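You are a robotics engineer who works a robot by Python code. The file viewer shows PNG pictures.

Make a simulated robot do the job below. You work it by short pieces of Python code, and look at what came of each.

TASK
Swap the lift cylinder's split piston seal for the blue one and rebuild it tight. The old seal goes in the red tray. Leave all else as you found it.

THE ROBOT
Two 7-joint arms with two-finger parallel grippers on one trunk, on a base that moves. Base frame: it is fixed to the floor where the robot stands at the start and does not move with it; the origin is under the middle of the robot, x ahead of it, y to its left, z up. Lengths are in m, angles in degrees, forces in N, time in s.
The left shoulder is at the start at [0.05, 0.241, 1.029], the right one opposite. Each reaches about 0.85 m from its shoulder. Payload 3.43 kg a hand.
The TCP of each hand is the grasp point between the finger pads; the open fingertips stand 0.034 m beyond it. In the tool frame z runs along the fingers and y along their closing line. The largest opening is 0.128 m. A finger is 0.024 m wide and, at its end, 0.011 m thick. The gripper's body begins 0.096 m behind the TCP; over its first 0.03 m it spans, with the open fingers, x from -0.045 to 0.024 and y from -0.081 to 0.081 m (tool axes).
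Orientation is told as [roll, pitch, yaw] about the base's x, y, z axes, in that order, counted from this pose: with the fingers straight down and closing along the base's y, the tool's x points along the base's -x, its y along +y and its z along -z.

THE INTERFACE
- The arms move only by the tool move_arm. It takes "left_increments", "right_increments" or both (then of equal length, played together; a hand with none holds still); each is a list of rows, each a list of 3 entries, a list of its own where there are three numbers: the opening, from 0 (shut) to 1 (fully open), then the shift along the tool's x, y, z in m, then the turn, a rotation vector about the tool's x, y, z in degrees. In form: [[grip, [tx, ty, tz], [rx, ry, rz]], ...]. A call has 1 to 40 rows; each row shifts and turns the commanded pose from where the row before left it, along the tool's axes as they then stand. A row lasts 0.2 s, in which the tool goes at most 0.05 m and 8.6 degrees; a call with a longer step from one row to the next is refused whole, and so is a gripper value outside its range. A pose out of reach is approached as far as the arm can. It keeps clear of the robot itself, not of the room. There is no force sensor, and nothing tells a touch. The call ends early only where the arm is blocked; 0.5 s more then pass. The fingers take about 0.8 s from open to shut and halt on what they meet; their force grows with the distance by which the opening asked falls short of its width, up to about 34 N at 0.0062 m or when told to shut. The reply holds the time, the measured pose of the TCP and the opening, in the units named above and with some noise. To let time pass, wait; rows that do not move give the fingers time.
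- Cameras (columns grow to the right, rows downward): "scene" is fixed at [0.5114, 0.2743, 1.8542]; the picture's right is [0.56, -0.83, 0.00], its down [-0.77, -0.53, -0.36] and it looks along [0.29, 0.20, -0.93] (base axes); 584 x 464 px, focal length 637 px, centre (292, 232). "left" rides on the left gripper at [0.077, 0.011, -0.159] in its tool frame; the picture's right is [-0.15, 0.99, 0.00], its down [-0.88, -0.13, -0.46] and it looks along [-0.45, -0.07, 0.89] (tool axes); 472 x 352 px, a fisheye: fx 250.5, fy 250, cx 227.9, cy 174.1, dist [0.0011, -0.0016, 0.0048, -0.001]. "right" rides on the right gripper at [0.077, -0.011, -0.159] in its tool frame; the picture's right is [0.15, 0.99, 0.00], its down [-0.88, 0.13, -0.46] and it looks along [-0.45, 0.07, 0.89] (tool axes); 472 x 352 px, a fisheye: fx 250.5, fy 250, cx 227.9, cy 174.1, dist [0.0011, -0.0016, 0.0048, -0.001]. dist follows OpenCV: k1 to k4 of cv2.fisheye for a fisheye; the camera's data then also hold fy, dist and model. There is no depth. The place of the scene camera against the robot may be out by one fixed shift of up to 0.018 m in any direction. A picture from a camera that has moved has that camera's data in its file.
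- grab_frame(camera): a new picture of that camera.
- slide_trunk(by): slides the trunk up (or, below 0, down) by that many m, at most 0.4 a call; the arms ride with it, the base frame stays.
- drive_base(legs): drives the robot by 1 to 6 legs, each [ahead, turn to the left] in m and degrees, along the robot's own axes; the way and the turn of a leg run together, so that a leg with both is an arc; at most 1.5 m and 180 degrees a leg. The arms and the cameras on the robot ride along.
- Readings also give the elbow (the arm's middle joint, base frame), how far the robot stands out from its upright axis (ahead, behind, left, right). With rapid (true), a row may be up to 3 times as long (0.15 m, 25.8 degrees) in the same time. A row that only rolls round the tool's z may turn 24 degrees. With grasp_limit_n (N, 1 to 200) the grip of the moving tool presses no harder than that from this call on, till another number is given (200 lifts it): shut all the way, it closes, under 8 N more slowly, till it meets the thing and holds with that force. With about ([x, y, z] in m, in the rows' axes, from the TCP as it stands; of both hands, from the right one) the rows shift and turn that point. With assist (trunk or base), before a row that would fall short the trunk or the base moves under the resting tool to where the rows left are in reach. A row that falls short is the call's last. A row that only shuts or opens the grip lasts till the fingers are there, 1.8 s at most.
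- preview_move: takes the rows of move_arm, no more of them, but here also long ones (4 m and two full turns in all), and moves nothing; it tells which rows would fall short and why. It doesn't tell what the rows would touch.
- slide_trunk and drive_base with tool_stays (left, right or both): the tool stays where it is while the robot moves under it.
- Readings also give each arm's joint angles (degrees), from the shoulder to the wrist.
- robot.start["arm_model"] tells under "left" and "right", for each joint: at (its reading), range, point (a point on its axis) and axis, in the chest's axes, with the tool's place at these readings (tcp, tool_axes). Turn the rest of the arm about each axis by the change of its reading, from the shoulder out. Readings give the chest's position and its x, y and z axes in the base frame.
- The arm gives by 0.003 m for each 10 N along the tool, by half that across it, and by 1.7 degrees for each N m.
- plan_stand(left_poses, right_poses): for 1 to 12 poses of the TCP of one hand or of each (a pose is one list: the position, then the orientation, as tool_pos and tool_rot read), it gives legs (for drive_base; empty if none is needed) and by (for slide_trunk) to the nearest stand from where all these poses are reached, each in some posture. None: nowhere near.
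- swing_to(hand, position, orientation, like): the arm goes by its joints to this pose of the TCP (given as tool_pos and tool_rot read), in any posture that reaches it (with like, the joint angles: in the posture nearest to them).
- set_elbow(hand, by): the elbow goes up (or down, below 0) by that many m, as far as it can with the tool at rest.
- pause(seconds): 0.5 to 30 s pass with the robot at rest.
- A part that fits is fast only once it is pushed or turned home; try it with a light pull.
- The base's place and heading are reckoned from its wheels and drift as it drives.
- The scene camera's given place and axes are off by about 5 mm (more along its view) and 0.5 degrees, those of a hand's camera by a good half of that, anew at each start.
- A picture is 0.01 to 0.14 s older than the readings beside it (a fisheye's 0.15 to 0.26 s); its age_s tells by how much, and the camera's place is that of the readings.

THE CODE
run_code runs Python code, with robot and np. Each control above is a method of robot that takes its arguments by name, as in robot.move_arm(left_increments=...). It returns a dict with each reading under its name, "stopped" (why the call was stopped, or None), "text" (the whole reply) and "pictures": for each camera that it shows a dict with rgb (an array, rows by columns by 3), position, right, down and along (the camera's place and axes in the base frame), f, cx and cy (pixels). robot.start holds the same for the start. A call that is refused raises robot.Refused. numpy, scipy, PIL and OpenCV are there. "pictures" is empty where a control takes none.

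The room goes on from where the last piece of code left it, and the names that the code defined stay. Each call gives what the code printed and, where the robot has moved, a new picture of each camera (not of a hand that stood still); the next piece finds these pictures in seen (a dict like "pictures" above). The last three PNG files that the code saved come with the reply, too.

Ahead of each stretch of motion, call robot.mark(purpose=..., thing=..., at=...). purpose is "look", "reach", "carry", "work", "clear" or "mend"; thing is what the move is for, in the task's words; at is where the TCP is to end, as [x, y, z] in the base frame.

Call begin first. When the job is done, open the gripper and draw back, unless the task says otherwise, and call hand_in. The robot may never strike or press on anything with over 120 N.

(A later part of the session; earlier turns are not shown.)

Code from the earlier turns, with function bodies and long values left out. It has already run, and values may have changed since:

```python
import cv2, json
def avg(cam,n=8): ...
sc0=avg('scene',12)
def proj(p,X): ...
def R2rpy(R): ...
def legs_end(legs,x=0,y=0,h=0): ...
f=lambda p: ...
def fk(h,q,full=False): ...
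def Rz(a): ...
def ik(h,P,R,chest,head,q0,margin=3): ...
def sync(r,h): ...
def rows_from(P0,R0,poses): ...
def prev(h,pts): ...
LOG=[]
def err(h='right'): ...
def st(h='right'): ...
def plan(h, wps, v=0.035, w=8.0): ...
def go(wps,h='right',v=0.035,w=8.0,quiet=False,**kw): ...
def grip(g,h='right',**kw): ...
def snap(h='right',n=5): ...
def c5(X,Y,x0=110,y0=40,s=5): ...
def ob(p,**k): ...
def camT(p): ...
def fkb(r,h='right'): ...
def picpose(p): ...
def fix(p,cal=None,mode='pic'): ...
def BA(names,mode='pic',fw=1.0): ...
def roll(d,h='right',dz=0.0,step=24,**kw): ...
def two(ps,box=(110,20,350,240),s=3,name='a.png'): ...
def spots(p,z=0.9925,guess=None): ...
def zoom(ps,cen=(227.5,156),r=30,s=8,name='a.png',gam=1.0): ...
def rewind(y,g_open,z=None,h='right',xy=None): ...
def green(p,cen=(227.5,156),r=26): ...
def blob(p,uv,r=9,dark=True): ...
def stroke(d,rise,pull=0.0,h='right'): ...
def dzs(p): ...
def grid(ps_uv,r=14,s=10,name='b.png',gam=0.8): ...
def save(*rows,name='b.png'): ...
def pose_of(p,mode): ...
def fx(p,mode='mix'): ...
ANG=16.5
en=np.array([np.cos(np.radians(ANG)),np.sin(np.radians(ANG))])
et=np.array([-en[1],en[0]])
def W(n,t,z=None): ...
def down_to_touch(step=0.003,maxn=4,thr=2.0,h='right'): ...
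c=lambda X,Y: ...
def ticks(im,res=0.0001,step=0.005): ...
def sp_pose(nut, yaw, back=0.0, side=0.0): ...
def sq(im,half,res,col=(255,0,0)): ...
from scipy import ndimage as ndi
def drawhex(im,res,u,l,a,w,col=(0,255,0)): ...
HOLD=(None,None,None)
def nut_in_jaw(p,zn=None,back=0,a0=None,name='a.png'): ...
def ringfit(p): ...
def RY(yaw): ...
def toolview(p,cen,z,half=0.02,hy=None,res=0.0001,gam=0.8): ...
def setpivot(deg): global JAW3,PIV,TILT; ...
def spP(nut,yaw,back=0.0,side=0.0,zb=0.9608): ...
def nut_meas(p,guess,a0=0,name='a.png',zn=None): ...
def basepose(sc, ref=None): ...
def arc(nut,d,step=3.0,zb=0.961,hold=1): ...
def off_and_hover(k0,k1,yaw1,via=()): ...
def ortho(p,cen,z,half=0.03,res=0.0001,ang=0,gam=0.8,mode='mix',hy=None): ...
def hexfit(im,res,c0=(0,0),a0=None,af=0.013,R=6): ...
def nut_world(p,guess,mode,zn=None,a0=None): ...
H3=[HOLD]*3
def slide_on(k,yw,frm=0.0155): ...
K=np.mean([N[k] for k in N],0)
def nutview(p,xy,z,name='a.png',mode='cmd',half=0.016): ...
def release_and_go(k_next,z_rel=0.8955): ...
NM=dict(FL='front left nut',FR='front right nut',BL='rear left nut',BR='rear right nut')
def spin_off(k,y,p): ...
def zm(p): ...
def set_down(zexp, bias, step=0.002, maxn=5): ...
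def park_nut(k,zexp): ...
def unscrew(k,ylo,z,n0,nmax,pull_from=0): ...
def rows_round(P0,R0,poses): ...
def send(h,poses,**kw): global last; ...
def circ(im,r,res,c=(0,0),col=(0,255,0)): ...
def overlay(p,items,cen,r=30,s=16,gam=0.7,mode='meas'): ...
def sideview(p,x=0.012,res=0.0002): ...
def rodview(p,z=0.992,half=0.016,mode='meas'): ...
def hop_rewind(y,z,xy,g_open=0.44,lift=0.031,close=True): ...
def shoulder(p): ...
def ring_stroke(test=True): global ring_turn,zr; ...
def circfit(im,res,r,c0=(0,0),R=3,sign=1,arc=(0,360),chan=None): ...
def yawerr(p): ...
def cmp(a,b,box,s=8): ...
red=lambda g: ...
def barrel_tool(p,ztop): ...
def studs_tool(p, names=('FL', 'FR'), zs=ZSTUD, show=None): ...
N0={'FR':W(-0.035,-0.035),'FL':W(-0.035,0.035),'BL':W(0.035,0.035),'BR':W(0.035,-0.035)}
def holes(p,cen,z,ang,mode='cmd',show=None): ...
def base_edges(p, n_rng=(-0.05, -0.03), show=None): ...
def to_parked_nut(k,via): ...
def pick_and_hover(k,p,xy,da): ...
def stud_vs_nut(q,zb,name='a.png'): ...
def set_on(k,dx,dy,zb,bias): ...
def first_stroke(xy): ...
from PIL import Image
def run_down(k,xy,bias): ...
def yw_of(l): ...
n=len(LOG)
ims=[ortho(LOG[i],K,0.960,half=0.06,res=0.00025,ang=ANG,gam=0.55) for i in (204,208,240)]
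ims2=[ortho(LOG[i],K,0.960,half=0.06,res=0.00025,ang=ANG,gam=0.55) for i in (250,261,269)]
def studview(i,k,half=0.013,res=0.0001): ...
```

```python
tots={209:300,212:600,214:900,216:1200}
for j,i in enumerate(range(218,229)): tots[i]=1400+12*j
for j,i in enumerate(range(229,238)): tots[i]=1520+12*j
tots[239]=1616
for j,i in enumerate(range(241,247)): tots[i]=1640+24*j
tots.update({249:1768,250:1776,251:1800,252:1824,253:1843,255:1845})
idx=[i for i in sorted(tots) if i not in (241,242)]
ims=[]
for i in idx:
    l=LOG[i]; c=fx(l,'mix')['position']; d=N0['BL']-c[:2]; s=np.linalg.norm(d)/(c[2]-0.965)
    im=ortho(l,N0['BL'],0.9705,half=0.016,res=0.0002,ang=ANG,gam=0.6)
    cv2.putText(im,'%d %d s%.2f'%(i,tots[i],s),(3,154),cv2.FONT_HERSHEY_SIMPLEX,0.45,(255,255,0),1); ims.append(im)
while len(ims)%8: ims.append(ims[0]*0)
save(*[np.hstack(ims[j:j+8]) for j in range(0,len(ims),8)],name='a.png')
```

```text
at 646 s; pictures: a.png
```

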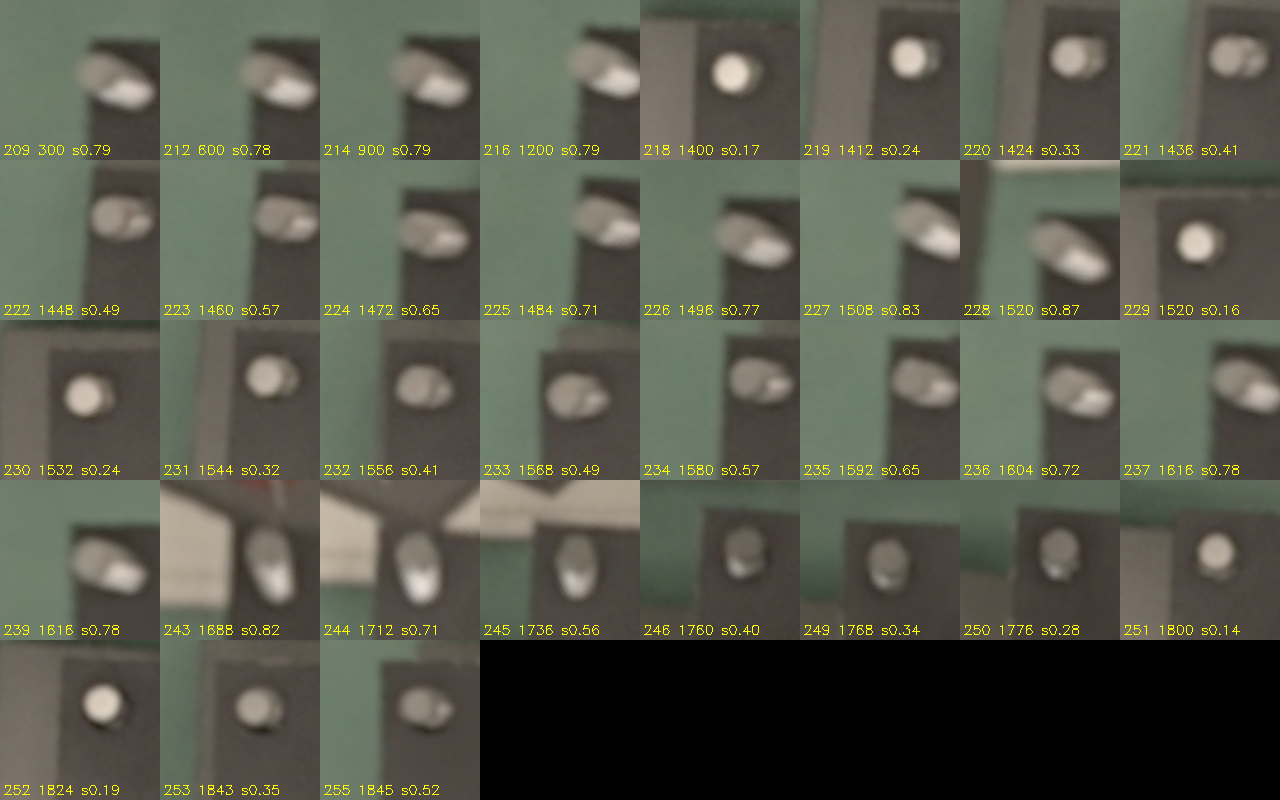

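```python
print(robot.start['arm_model']['right'] if not isinstance(robot.start['arm_model']['right'],dict) else {k_:v for k_,v in robot.start['arm_model']['right'].items() if k_!='tool_axes'})
for i in (259,261,269):
    print(i,nut_world(LOG[i],N0['FR'],'mix',zn=0.965))
```

```text
{'at': [122.84, -2.76, -72.52, 66.4, -63.38, 115.16, -99.64], 'range': [[-66.0, 170.0], [-23.0, 147.0], [-147.0, 147.0], [2.0, 144.0], [-164.0, 164.0], [-115.0, 115.0], [-172.0, 172.0]], 'point': [[0.05, -0.1767, 0.0], [0.05, -0.2411, 0.0], [0.128, -0.2367, 0.0504], [0.3061, -0.2071, 0.1725], [0.3376, -0.1282, 0.2214], [0.3685, 0.0538, 0.3082], [0.3685, 0.0538, 0.2532]], 'axis': [[0.0, -1.0, 0.0], [0.5423, 0.0, -0.8402], [0.8392, 0.0482, 0.5417], [-0.5051, -0.3, 0.8092], [0.1513, 0.8923, 0.4253], [-0.9859, 0.167, 0.0003], [-0.0003, 0.0001, -1.0]], 'slides': [False, False, False, False, False, False, False], 'tcp': [0.3684, 0.0538, 0.0722]}
259 (array([0.7966, 0.4262]), np.float64(12.064037558087165), np.float64(0.01297956195869483))
261 (array([0.7963, 0.4263]), np.float64(12.246658898874326), np.float64(0.013027128559664956))
269 (array([0.7962, 0.4305]), np.float64(11.41031560625439), np.float64(0.013054690160530064))
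at 646 s; pictures: none, as the robot has not moved
```

```python
FRxy=np.array([0.7950,0.4262]); BRxy=np.array([0.8625,0.4465])
robot.mark(purpose='mend',thing=NM['FR'],at=[*FRxy,0.995])
grip(0.2)
go([([*BRxy,1.011],-238,0.2,0.012),([*(BRxy-0.01*en),1.013],-236,0.2),([*(FRxy+0.008*en),1.013],-229,0.2),([*FRxy,1.008],-228,0.2,0.012),([*FRxy,0.9936],-228,0.2,0.008),HOLD])
grip(0); a=snap(n=2); print(zm(a),a['w'])
stroke(300,0.001); b=snap(n=2); print(zm(b),b['w'],yawerr(b))
rewind(-48,0.19,z=0.9943); a=snap(n=2); print(zm(a),a['w'])
stroke(120,0.0004); go([HOLD],quiet=True); b=snap(n=2); print(zm(b),b['w'],yawerr(b))
```

```text
t 646.3 cmd [0.8627 0.4465 0.9958] -240.0 err mm [-2.  -1.4  0.7] deg [ 0.41 -0.11  0.12] w 0.0254 q [106.8, 50.2, -111.1, 83.4, -78.5, 82.9, 139.6]
t 648.4 cmd [0.795  0.4262 0.9936] -228 err mm [-1.   1.3  2.3] deg [0.43 0.12 0.32] w 0.0254 q [109.2, 55.0, -111.5, 100.9, -80.3, 82.2, 140.3]
t 649.2 cmd [0.795  0.4262 0.9936] -228 err mm [-0.9  1.5  2. ] deg [-0.01 -0.14  0.22] w 0.0121 q [109.2, 54.8, -111.5, 100.9, -80.4, 82.4, 140.5]
0.9956905500411699 0.0121
0.9955507046163476 0.012 0.4357871659522736
t 655.0 cmd [0.795  0.4262 0.9943] -48 err mm [ 0.2 -0.5  1.6] deg [ 0.13 -0.29  0.32] w 0.0121 q [103.8, 55.9, -104.0, 101.1, -83.2, 86.0, -38.9]
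0.9966231230992116 0.0121
0.9965289837723111 0.012 0.5786060355347495
at 657 s; pictures: scene, right
```

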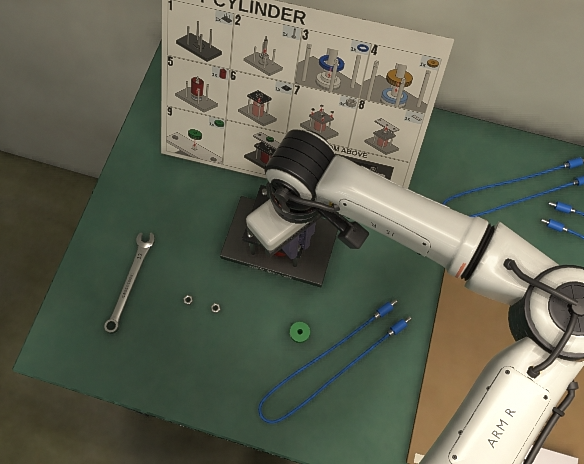

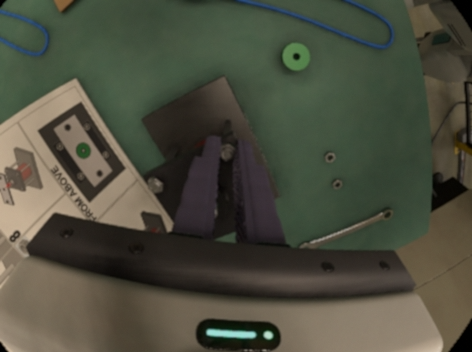

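```python
n=len(LOG); p=snap(n=8)
ims=[]
for i in (209,n-4,244,245,n-2):
    l=LOG[i]; c=fx(l,'mix')['position']; d=N0['BL']-c[:2]; s=np.linalg.norm(d)/(c[2]-0.965)
    im=ortho(l,N0['BL'],0.9705,half=0.014,res=0.0001,ang=ANG,gam=0.6)
    cv2.putText(im,'%d s%.2f'%(i,s),(3,270),cv2.FONT_HERSHEY_SIMPLEX,0.45,(255,255,0),1); ims.append(im)
save(np.hstack(ims),np.hstack([ortho(l,K,0.960,half=0.06,res=0.00025,ang=ANG,gam=0.55) for l in (LOG[n-4],LOG[n-2],p)]),name='a.png')
print(nut_world(p,N0['BR'],'mix',zn=0.968))
```

```text
(array([0.8604, 0.4445]), np.float64(13.783264905019106), np.float64(0.012957928264574448))
at 657 s; pictures: a.png
```

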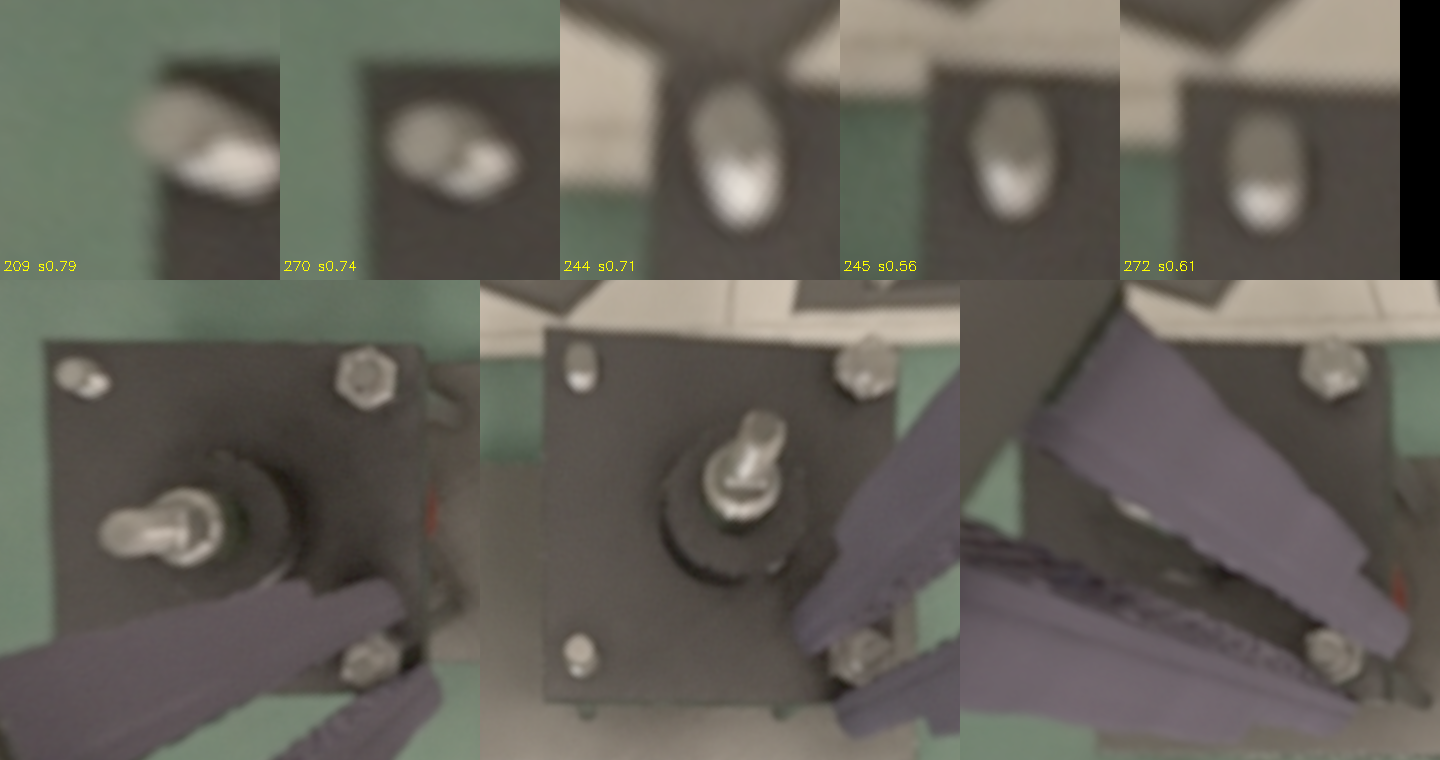

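```python
robot.mark(purpose='reach',thing=NM['BR'],at=[*BRxy,1.012])
grip(0.2)
go([([*FRxy,1.011],68,0.2,0.012),([*(FRxy+0.01*en),1.014],60,0.2),([*(BRxy-0.006*en),1.014],16,0.2),([*BRxy,1.011],14,0.2,0.012)]+H3)
p=snap(n=8)
ims=[]
for l in (LOG[204],p):
  for kk in ('BL','FL'):
    ims.append(studview(l,kk))
save(np.hstack(ims),np.hstack([ortho(l,K,0.960,half=0.06,res=0.00025,ang=ANG,gam=0.55) for l in (LOG[204],p)]),name='a.png')
print(nut_world(p,N0['BR'],'mix',zn=0.968),nut_world(p,N0['FR'],'mix',zn=0.9665))
```

```text
t 657.5 cmd [0.795  0.4262 0.9947] 72 err mm [ 0.1 -0.2  1.1] deg [0.22 0.03 0.22] w 0.0264 q [102.4, 56.3, -102.0, 101.1, -83.6, 86.9, -159.0]
t 660.2 cmd [0.8625 0.4465 1.011 ] 14 err mm [-1.5 -1.8  3.2] deg [ 0.12 -0.07  0.12] w 0.0264 q [103.0, 51.0, -102.4, 83.0, -81.6, 88.7, -113.9]
(array([0.8614, 0.4469]), np.float64(7.737464324747942), np.float64(0.01303447260008841)) (array([0.7953, 0.4276]), np.float64(11.317147346884383), np.float64(0.012999967053153516))
at 660 s; pictures: scene, right, a.png
```

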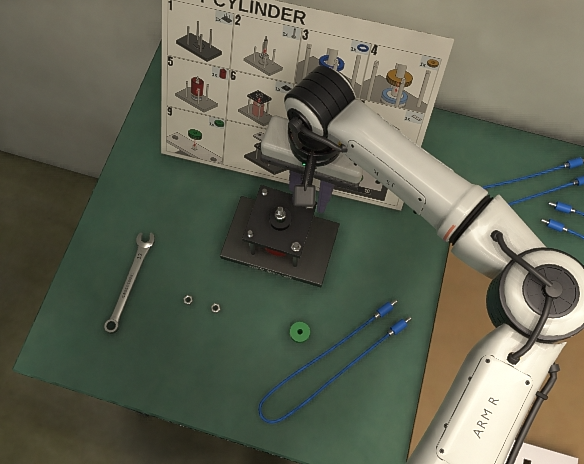

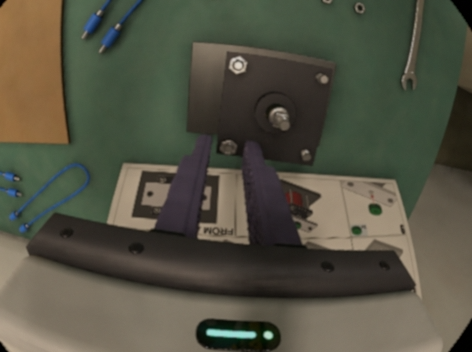

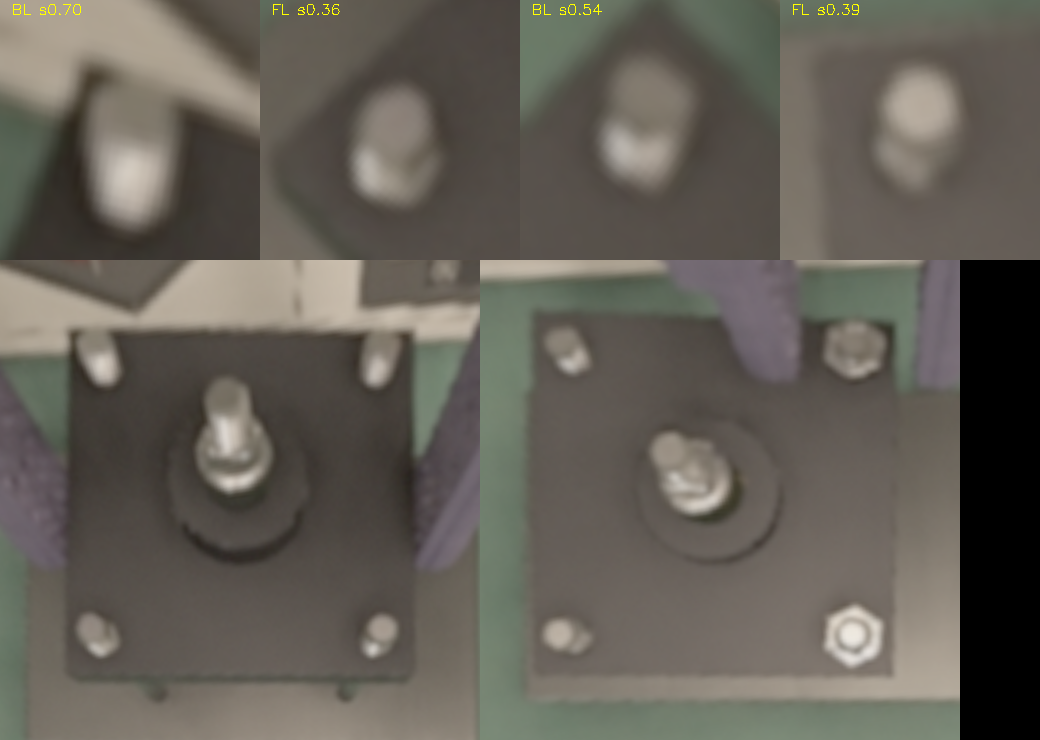

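```python
sc=avg('scene',12)
def cr(s,x0=225,y0=175,x1=335,y1=275,f=6): 
    return np.array(Image.fromarray((255*(np.clip(s['rgb'],0,255)/255)**0.6).astype(np.uint8)[y0:y1,x0:x1]).resize(((x1-x0)*f,(y1-y0)*f),Image.BICUBIC))
save(np.hstack([cr(sc0),cr(sc)]),name='a.png')
print(basepose(sc)); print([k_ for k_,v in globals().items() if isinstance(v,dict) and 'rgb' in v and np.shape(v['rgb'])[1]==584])
```

```text
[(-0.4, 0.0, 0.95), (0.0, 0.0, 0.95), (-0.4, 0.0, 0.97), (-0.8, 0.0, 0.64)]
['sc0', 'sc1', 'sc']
at 660 s; pictures: a.png
```

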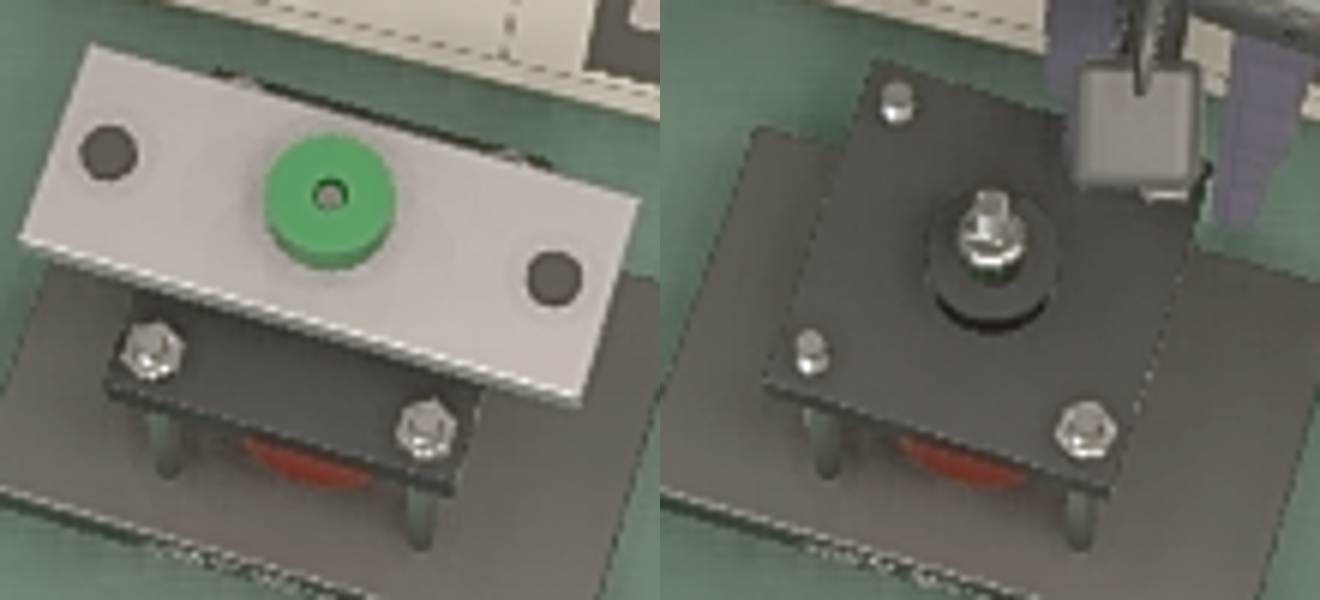

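```python
dg=np.array([np.cos(np.radians(ANG+45)),np.sin(np.radians(ANG+45))]); PP=K+0.039*dg
robot.mark(purpose='mend',thing='head',at=[*PP,0.994])
go([([*(BRxy+0.004*en+0.01*et),1.02],16,0.2),([*(K+0.041*en+0.012*et),1.022],25,0.2),([*(K+0.046*dg),1.018],56,0.2),([*PP,1.008],61.5,0.2,0.012),([*PP,1.001],61.5,0.2,0.005)],quiet=True)
for z in (0.997,0.993,0.989):
    go([([*PP,z],None,0.2,0.004),HOLD],quiet=True); a=snap(n=1); print(z,round(zm(a),4))
    if zm(a)<0.9948: break
st()
```

```text
0.997 0.999
0.993 0.9989
0.989 0.9972
t 664.9 cmd [0.8371 0.504  0.989 ] 61.5 err mm [-0.7  0.1  7.8] deg [ 0.26 -0.37  0.12] w 0.0264 q [99.7, 41.0, -101.0, 77.0, -82.1, 86.9, -157.3]
at 665 s; pictures: scene, right
```

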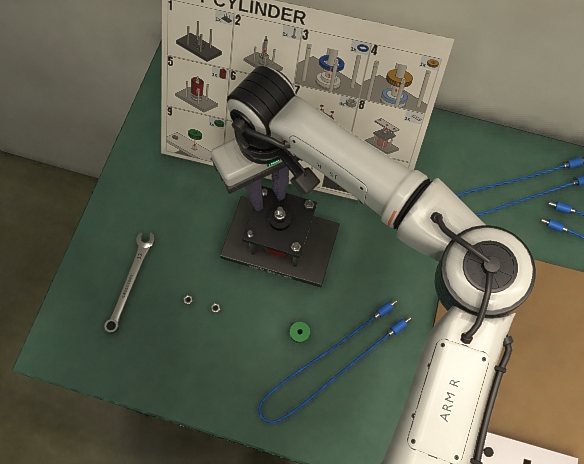

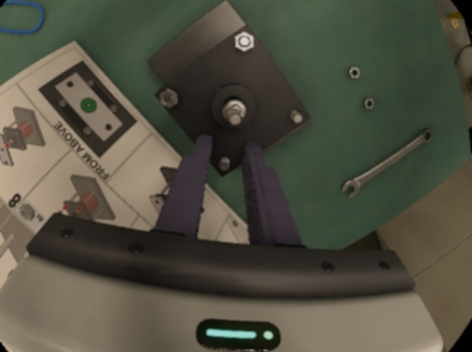

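```python
for z in (0.986,0.983):
    go([([*PP,z],None,0.2,0.003),HOLD],quiet=True); a=snap(n=1); print(z,round(zm(a),4),np.round(a['tcp'],4))
    if zm(a)<0.9945: break
st()
sc=avg('scene',10); save(np.hstack([cr(sc0),cr(sc)]),name='a.png')
```

```text
0.986 0.9985 [0.8357 0.5045 0.9986]
0.983 0.9988 [0.8351 0.5039 0.9981]
t 666.5 cmd [0.8371 0.504  0.983 ] 61.5 err mm [-2.  -0.1 15.1] deg [ 0.92 -0.61  0.12] w 0.0265 q [99.7, 41.4, -100.9, 77.5, -82.4, 86.5, -157.0]
at 667 s; pictures: scene, a.png
```

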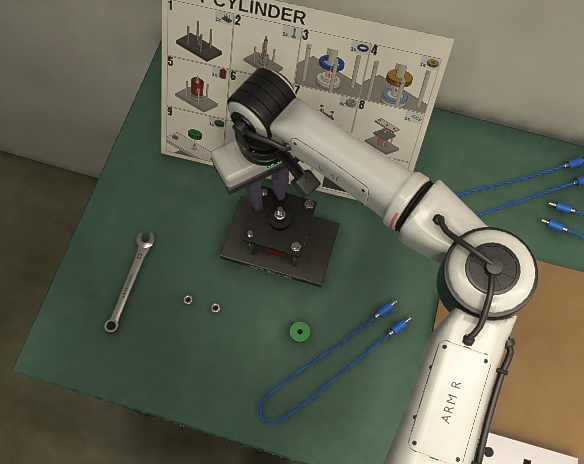

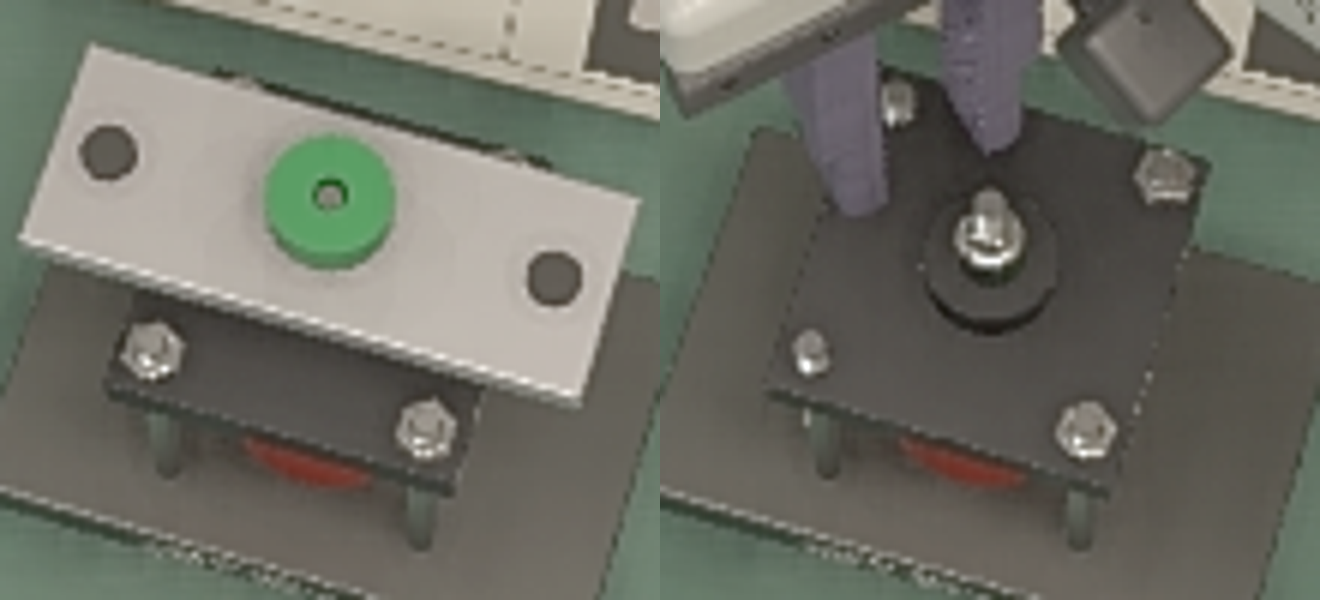

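```python
p=snap(n=10); PRESSED=p
for i in range(0,197): 
    l=LOG[i]; print(i,np.round(l['cmd'][0],3),round(yw_of(l)),round(l['w']*1000),end=' | ' if (i+1)%4 else '\n')
save(np.hstack([ortho(l,K,0.960,half=0.06,res=0.0002,ang=ANG,gam=0.55) for l in (p,)]),name='a.png')
```

```text
0 [0.79  0.475 1.12 ] -5 115 | 1 [0.815 0.472 1.09 ] -135 102 | 2 [0.817 0.472 1.062] 92 70 | 3 [0.818 0.474 1.028] 92 30
4 [0.818 0.474 1.028] 122 30 | 5 [0.818 0.474 1.029] -142 30 | 6 [0.818 0.474 1.03 ] 55 30 | 7 [0.818 0.474 1.03 ] 92 30
8 [0.818 0.474 1.031] 55 30 | 9 [0.818 0.474 1.035] 55 30 | 10 [0.818 0.474 1.035] 55 30 | 11 [0.818 0.474 1.036] 55 31
12 [0.818 0.474 1.037] 55 31 | 13 [0.818 0.474 1.052] 55 31 | 14 [0.71  0.363 0.899] -10 31 | 15 [0.71  0.363 0.896] -10 31
16 [0.71  0.363 0.896] -10 31 | 17 [0.818 0.474 1.06 ] -62 80 | 18 [0.818 0.474 1.016] -65 54 | 19 [0.818 0.474 1.022] -65 54
20 [0.745 0.04  1.04 ] -73 54 | 21 [ 0.728 -0.006  0.92 ] -72 54 | 22 [ 0.728 -0.006  0.906] -72 54 | 23 [ 0.728 -0.006  0.903] -72 54
24 [ 0.855 -0.108  0.99 ] -158 103 | 25 [ 0.849 -0.117  0.904] -160 33 | 26 [ 0.855 -0.115  0.902] -160 33 | 27 [ 0.855 -0.115  0.9  ] -160 33
28 [ 0.855 -0.115  0.902] -160 12 | 29 [ 0.845 -0.095  0.96 ] -160 12 | 30 [0.751 0.342 1.025] -119 12 | 31 [0.751 0.33  0.992] -118 12
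32 [0.75  0.327 0.998] -118 12 | 33 [0.749 0.327 0.995] -118 12 | 34 [0.753 0.336 0.995] -118 12 | 35 [0.755 0.345 0.995] -118 12
36 [0.764 0.341 0.995] -112 12 | 37 [0.778 0.337 0.995] -103 12 | 38 [0.826 0.34  0.995] -73 12 | 39 [0.819 0.353 1.005] -118 12
40 [0.82  0.357 0.995] -119 12 | 41 [0.821 0.362 0.995] -119 12 | 42 [0.827 0.359 0.995] -114 12 | 43 [0.892 0.357 0.995] -74 12
44 [0.667 0.485 1.005] -178 12 | 45 [0.68  0.488 0.996] -178 12 | 46 [0.68  0.488 0.996] -178 12 | 47 [0.713 0.424 0.996] -134 12
48 [0.779 0.602 1.005] 121 12 | 49 [0.791 0.59  0.996] 121 12 | 50 [0.753 0.535 0.996] 164 12 | 51 [0.615 0.628 0.898] -164 12
52 [0.615 0.628 0.896] -164 12 | 53 [0.615 0.628 0.894] -164 12 | 54 [0.615 0.628 0.892] -164 12 | 55 [0.774 0.494 1.004] 119 28
56 [0.775 0.494 0.996] 119 24 | 57 [0.775 0.494 0.994] 119 24 | 58 [0.775 0.494 0.992] 119 24 | 59 [0.775 0.494 0.99 ] 119 24
60 [0.775 0.494 0.994] 149 12 | 61 [0.775 0.494 0.995] 59 12 | 62 [0.775 0.494 0.999] 59 12 | 63 [0.775 0.494 1.   ] 59 12
64 [0.775 0.494 1.001] 59 12 | 65 [0.775 0.494 1.002] 59 12 | 66 [0.775 0.494 1.002] 59 12 | 67 [0.775 0.494 1.028] 59 12
68 [0.658 0.537 0.901] -74 12 | 69 [0.658 0.537 0.899] -74 12 | 70 [0.658 0.537 0.897] -74 12 | 71 [0.658 0.537 0.895] -74 12
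72 [0.658 0.537 0.893] -74 12 | 73 [0.842 0.512 1.004] 118 29 | 74 [0.843 0.513 0.995] 58 12 | 75 [0.843 0.513 0.996] 58 12
76 [0.843 0.513 0.997] 58 12 | 77 [0.843 0.513 1.001] 58 12 | 78 [0.843 0.513 1.022] 58 12 | 79 [0.671 0.494 0.905] -74 12
80 [0.671 0.494 0.894] -74 12 | 81 [0.671 0.494 0.892] -74 12 | 82 [0.671 0.494 0.89 ] -74 12 | 83 [0.862 0.445 1.004] 118 28
84 [0.862 0.445 0.991] 118 12 | 85 [0.862 0.445 0.992] 58 12 | 86 [0.862 0.445 0.992] 118 12 | 87 [0.862 0.445 0.993] 58 12
88 [0.862 0.445 0.993] 118 12 | 89 [0.862 0.445 0.994] 58 12 | 90 [0.862 0.445 0.994] 118 12 | 91 [0.862 0.445 0.998] 58 12
92 [0.862 0.445 1.022] 58 12 | 93 [0.683 0.45  0.905] -74 12 | 94 [0.683 0.45  0.896] -74 12 | 95 [0.683 0.45  0.894] -74 12
96 [0.683 0.45  0.892] -74 12 | 97 [0.796 0.428 1.004] 120 28 | 98 [0.796 0.427 0.995] 120 12 | 99 [0.796 0.427 0.996] 60 12
100 [0.796 0.427 0.996] 120 12 | 101 [0.796 0.427 0.997] 60 12 | 102 [0.796 0.427 0.997] 120 12 | 103 [0.796 0.427 0.998] 60 12
104 [0.796 0.427 0.998] 120 12 | 105 [0.796 0.427 1.002] 60 12 | 106 [0.796 0.427 1.022] 60 12 | 107 [0.696 0.407 0.905] -74 12
108 [0.696 0.407 0.896] -74 12 | 109 [0.696 0.407 0.894] -74 12 | 110 [0.696 0.407 0.892] -74 12 | 111 [0.819 0.47  1.02 ] 16 112
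112 [0.819 0.469 0.983] 16 90 | 113 [0.819 0.469 0.989] 16 90 | 114 [0.819 0.469 1.012] 16 90 | 115 [0.819 0.469 1.062] 16 90
116 [0.587 0.459 0.908] 16 90 | 117 [0.587 0.459 0.899] 16 90 | 118 [0.587 0.459 0.897] 16 90 | 119 [0.587 0.459 0.894] 16 90
120 [0.587 0.459 0.892] 16 90 | 121 [0.819 0.469 1.02 ] 16 81 | 122 [0.819 0.47  0.948] 16 58 | 123 [0.819 0.47  0.956] 16 58
124 [0.819 0.47  0.995] 16 58 | 125 [0.819 0.47  1.1  ] 16 58 | 126 [0.56  0.552 0.948] 16 58 | 127 [0.56  0.552 0.939] 16 58
128 [0.56  0.552 0.936] 16 58 | 129 [0.56  0.552 0.934] 16 58 | 130 [0.56  0.552 0.931] 16 58 | 131 [0.56  0.552 0.929] 16 58
132 [0.707 0.458 1.01 ] 16 77 | 133 [0.819 0.47  0.945] 16 65 | 134 [0.819 0.47  0.93 ] 16 48 | 135 [0.819 0.47  0.934] 16 48
136 [0.819 0.47  0.93 ] 40 48 | 137 [0.819 0.47  0.93 ] 106 47 | 138 [0.819 0.47  0.931] 32 47 | 139 [0.819 0.47  0.932] 32 48
140 [0.819 0.47  0.935] 32 48 | 141 [0.819 0.47  0.933] 32 48 | 142 [0.819 0.47  0.936] 32 48 | 143 [0.819 0.47  0.934] 32 47
144 [0.819 0.47  0.937] 32 47 | 145 [0.819 0.47  0.955] 24 47 | 146 [0.819 0.47  1.012] 24 47 | 147 [0.819 0.47  1.052] 24 47
148 [0.879 0.336 0.904] 24 47 | 149 [0.879 0.336 0.895] 24 47 | 150 [0.879 0.336 0.893] 24 47 | 151 [0.879 0.336 0.891] 24 47
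152 [0.879 0.336 0.891] 24 47 | 153 [0.819 0.47  0.936] -74 61 | 154 [0.818 0.471 0.924] -74 60 | 155 [0.818 0.471 0.924] -74 48
156 [0.818 0.471 0.93 ] -74 48 | 157 [0.818 0.471 0.945] -74 48 | 158 [ 0.826 -0.232  0.955] -105 48 | 159 [ 0.82  -0.239  0.916] -105 48
160 [ 0.82  -0.239  0.906] -105 48 | 161 [ 0.82  -0.239  0.904] -105 48 | 162 [ 0.85  -0.12   0.985] -95 61 | 163 [0.936 0.18  0.92 ] -74 81
164 [0.935 0.179 0.903] -74 65 | 165 [0.935 0.179 0.903] -74 48 | 166 [0.818 0.471 0.937] -74 48 | 167 [0.817 0.471 0.929] -74 48
168 [0.817 0.471 0.925] -74 48 | 169 [0.817 0.471 0.921] -74 48 | 170 [0.879 0.336 0.912] 24 64 | 171 [0.879 0.337 0.895] 24 47
172 [0.819 0.47  1.047] 24 47 | 173 [0.818 0.471 1.028] 24 47 | 174 [0.818 0.471 1.012] 24 47 | 175 [0.818 0.471 0.938] 32 47
176 [0.818 0.471 0.933] 32 47 | 177 [0.818 0.471 0.933] 106 47 | 178 [0.818 0.471 0.934] 32 48 | 179 [0.818 0.471 0.932] 106 47
180 [0.818 0.471 0.931] 106 48 | 181 [0.818 0.471 0.932] 32 48 | 182 [0.818 0.471 0.932] -138 48 | 183 [0.818 0.471 0.932] -178 48
184 [0.818 0.471 0.932] 142 49 | 185 [0.818 0.471 0.932] 106 48 | 186 [0.818 0.471 0.932] 102 48 | 187 [0.818 0.471 0.932] 98 48
188 [0.56  0.552 0.975] 16 80 | 189 [0.558 0.551 0.933] 16 58 | 190 [0.819 0.47  0.989] 16 58 | 191 [0.817 0.471 0.972] 16 58
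192 [0.817 0.471 0.962] 16 58 | 193 [0.817 0.471 0.954] 16 58 | 194 [0.817 0.471 0.95 ] 16 58 | 195 [0.817 0.471 0.946] 16 58
196 [0.817 0.471 0.946] 16 58 |
at 667 s; pictures: a.png
```

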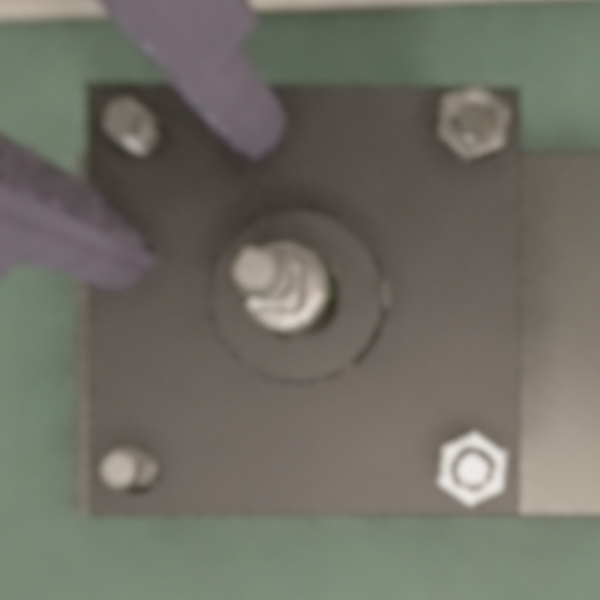

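```python
def G(l,g=0.6): return (255*(np.clip(l['rgb'],0,255)/255)**g).astype(np.uint8)
def zc(l,X,half=60,f=4):
    u,v=proj(fx(l),X)[0]; u=int(u);v=int(v)
    im=np.pad(G(l),((200,200),(200,200),(0,0)))[v+200-half:v+200+half,u+200-half:u+200+half]
    return np.array(Image.fromarray(im).resize((2*half*f,2*half*f),Image.BICUBIC))
save(np.hstack([zc(LOG[i],[*K,0.92]) for i in (116,120,121)]),np.hstack([zc(LOG[i],[*K,0.9]) for i in (131,132,188)]),name='a.png')
save(np.hstack([zc(LOG[i],[*K,0.92]) for i in (197,198,205)]),np.hstack([zc(LOG[i],[*K,0.92]) for i in (256,107,93)]),name='b.png')
```

```text
at 667 s; pictures: a.png, b.png
```

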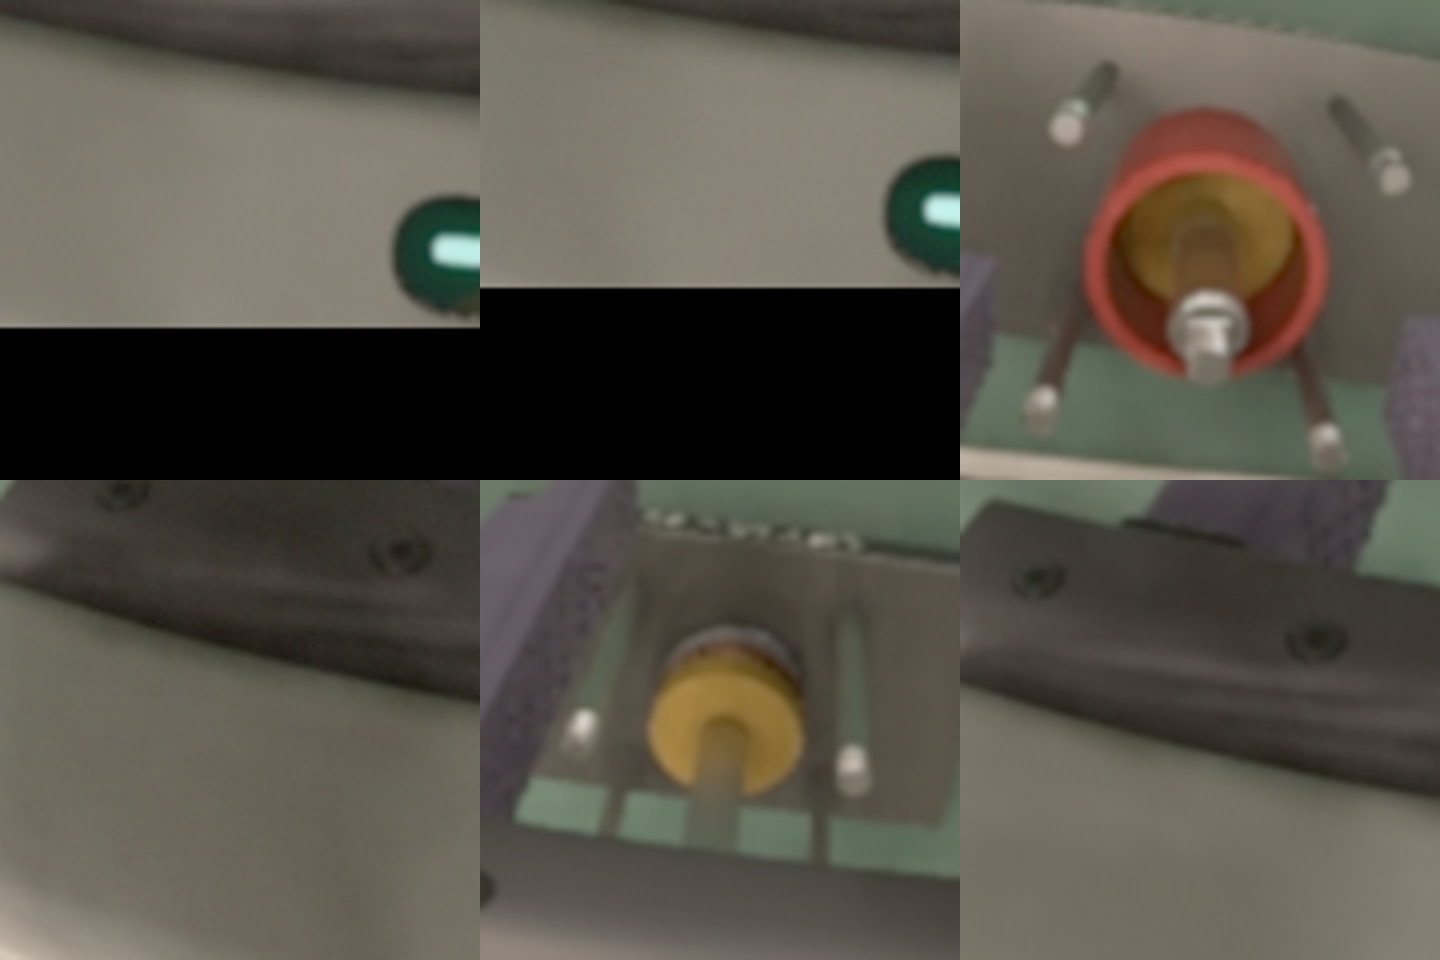

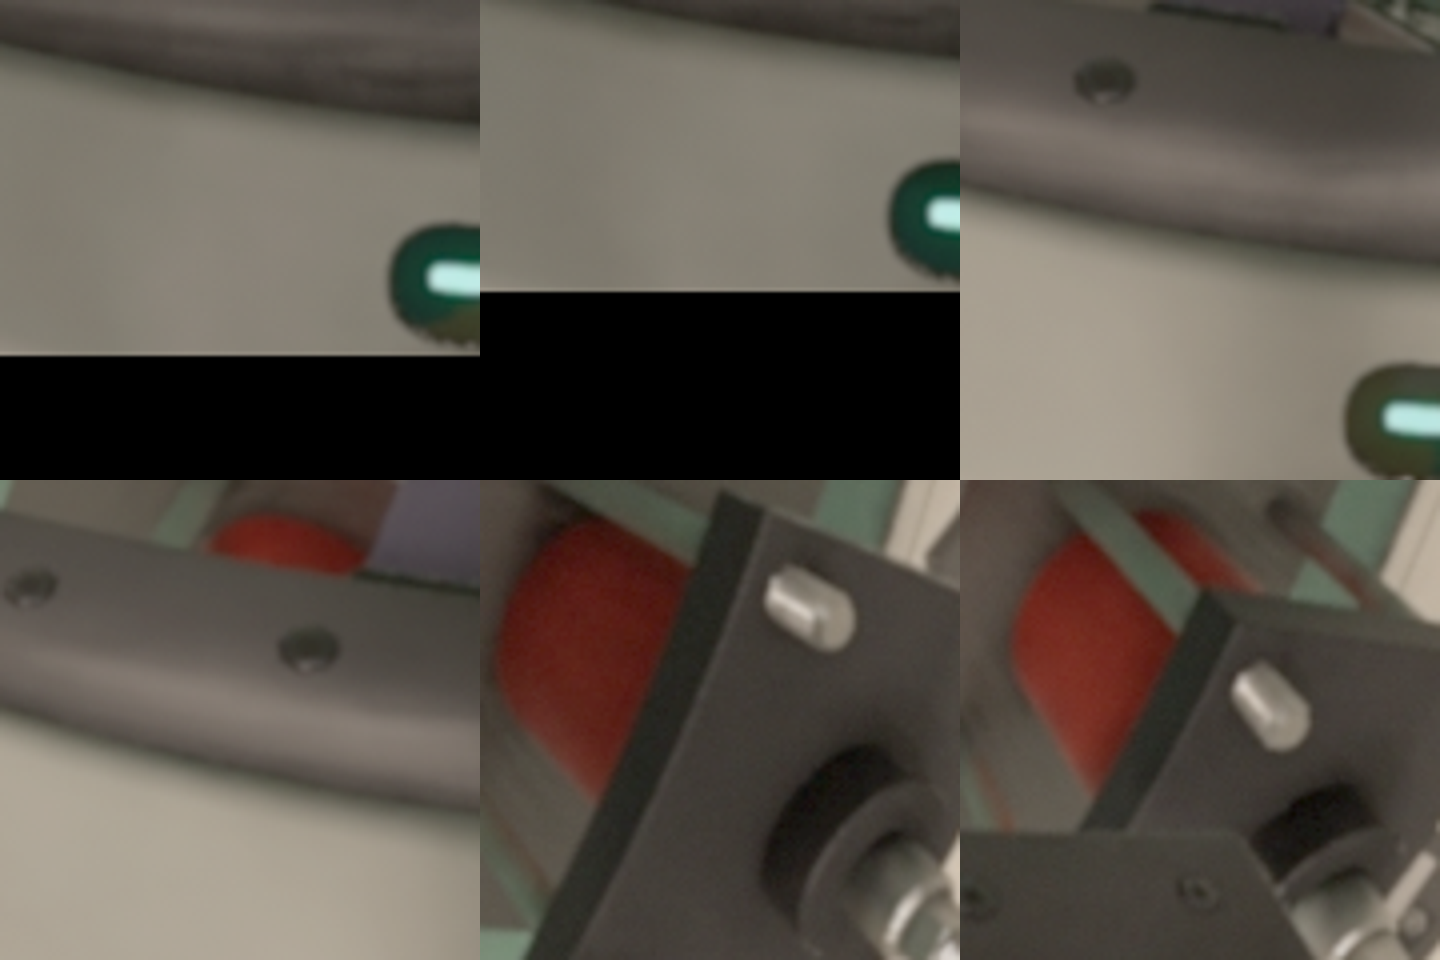

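```python
print(len(LOG),[ (i,np.round(LOG[i]['cmd'][0],3),round(yw_of(LOG[i]))) for i in range(270,len(LOG))])
def nv(i,k='FR',z=0.9665):
    l=LOG[i]; c=fx(l,'meas')['position']; d=N0[k]-c[:2]; s=np.linalg.norm(d)/(c[2]-0.965); a=np.degrees(np.arctan2(d[1],d[0]))
    im=ortho(l,N0[k],z,half=0.013,res=0.0001,ang=a,gam=0.8,mode='meas').astype(np.float32)
    im=np.clip(im+1.5*(ndi.gaussian_filter(im,(4,4,0))-ndi.gaussian_filter(im,(12,12,0))),0,255).astype(np.uint8).copy()
    cv2.putText(im,'%d %s s%.2f'%(i,k,s),(3,14),cv2.FONT_HERSHEY_SIMPLEX,0.5,(255,255,0),1); return im
save(np.hstack([nv(i) for i in (215,217,240,273,274)]),np.hstack([nv(i) for i in (226,239,270,269,261)]),np.hstack([nv(i) for i in (97,83,84,85,86)]),name='a.png')
```

```text
282 [(270, array([0.795, 0.426, 0.994]), 132), (271, array([0.795, 0.426, 0.995]), 72), (272, array([0.795, 0.426, 0.994]), -48), (273, array([0.795, 0.426, 0.995]), 72), (274, array([0.795, 0.426, 0.995]), 72), (275, array([0.862, 0.447, 1.011]), 14), (276, array([0.837, 0.504, 0.997]), 61), (277, array([0.837, 0.504, 0.993]), 61), (278, array([0.837, 0.504, 0.989]), 61), (279, array([0.837, 0.504, 0.986]), 61), (280, array([0.837, 0.504, 0.983]), 61), (281, array([0.837, 0.504, 0.983]), 61)]
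at 667 s; pictures: a.png
```

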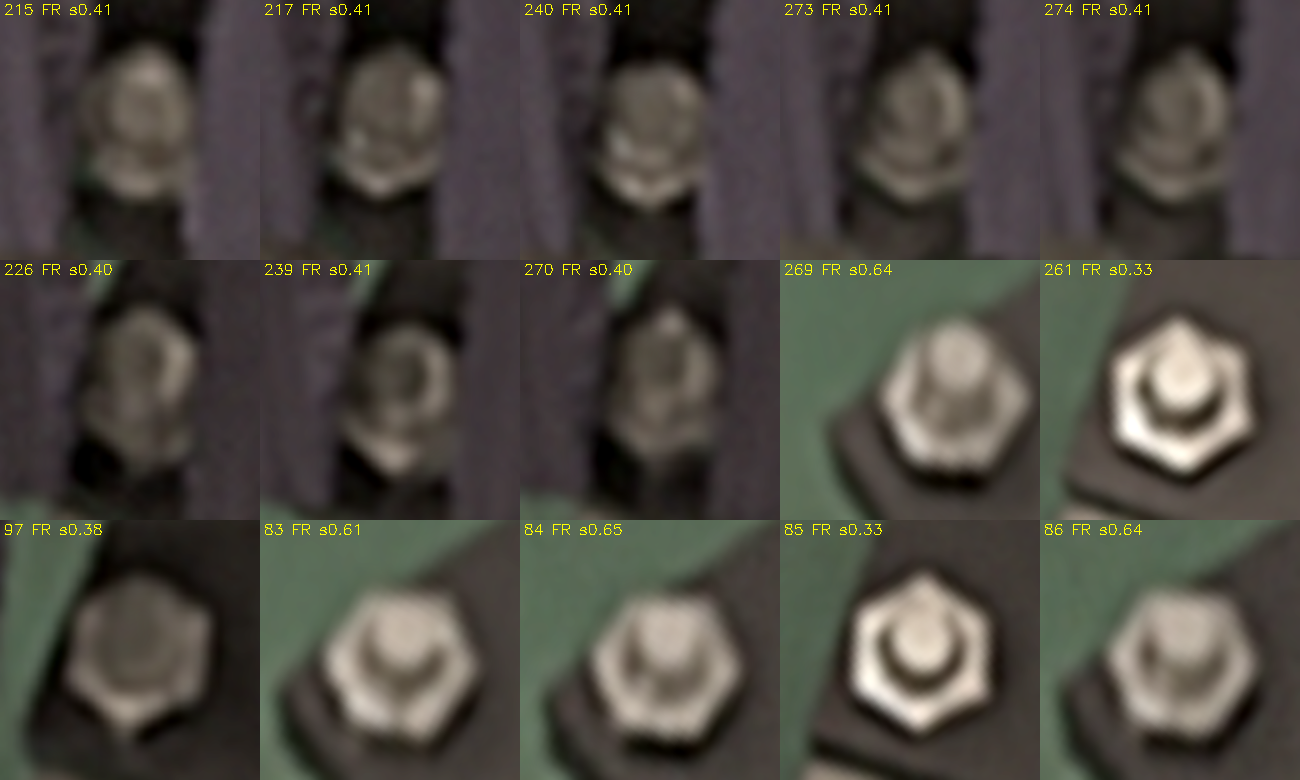

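```python
robot.mark(purpose='mend',thing=NM['FR'],at=[*FRxy,1.006])
go([([*PP,1.0],None,0.2,0.008),([*PP,1.046],40,0.2,0.025),([*K,1.05],-80,0.2),([*FRxy,1.044],-205,0.2),([*FRxy,1.015],-228,0.2,0.02),([*FRxy,1.004],-228,0.2,0.008)]+H3,w=20)
p=snap(n=12); n=len(LOG)-1
save(np.hstack([nv(97),nv(n),nv(270)]),np.hstack([studview(LOG[i],'BL') for i in (97,n,270)]),name='a.png')
```

```text
t 671.6 cmd [0.795  0.4262 1.004 ] -228 err mm [0.2 0.8 1. ] deg [-0.15 -0.13  0.42] w 0.0264 q [116.4, 52.9, -119.4, 100.5, -76.1, 79.9, 139.3]
at 672 s; pictures: scene, right, a.png
```

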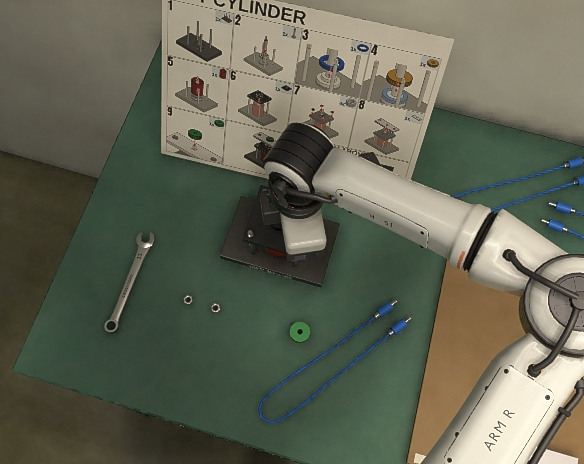

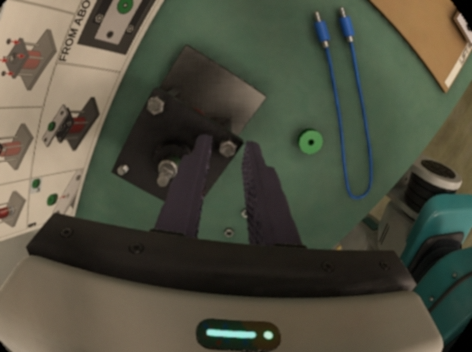

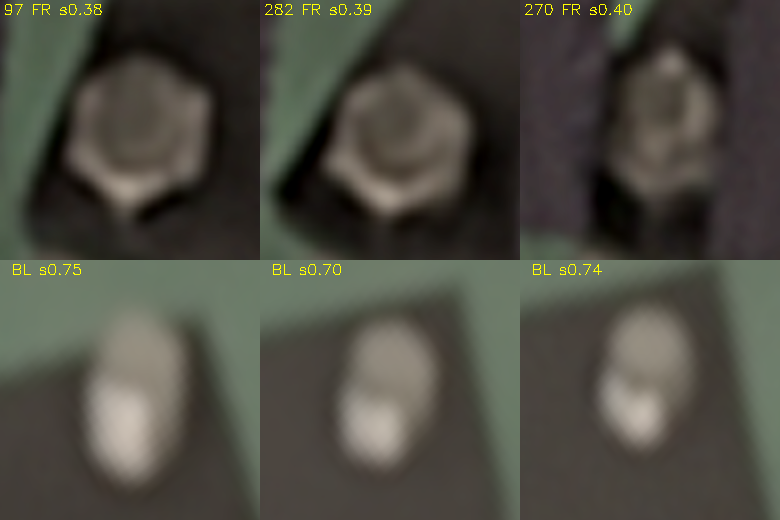

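```python
print(nut_world(p,N0['FR'],'mix',zn=0.966))
robot.mark(purpose='mend',thing=NM['FR'],at=[*FRxy,0.995])
go([([*FRxy,0.9938],-228,0.2,0.008),HOLD],quiet=True); grip(0); a=snap(n=2); print(zm(a),a['w'])
stroke(30,0); go([HOLD],quiet=True); b=snap(n=6); print(zm(b),b['w'],yawerr(b))
save(ticks(toolview(b,(0,0),zm(b)-0.9665,half=0.014,hy=0.016,res=0.00005,gam=0.7),0.00005,0.001),name='a.png')
```

```text
(array([0.7958, 0.4258]), np.float64(9.389024597086467), np.float64(0.013069457943494272))
t 673.1 cmd [0.795  0.4262 0.9938] -228 err mm [ 0.3 -0.   3.1] deg [-0.01 -0.14  0.42] w 0.0121 q [115.5, 53.2, -119.7, 101.0, -77.0, 78.7, 139.6]
0.9972240371823791 0.0121
0.9975479137545664 0.0121 0.27249565090279604
at 674 s; pictures: scene, right, a.png
```

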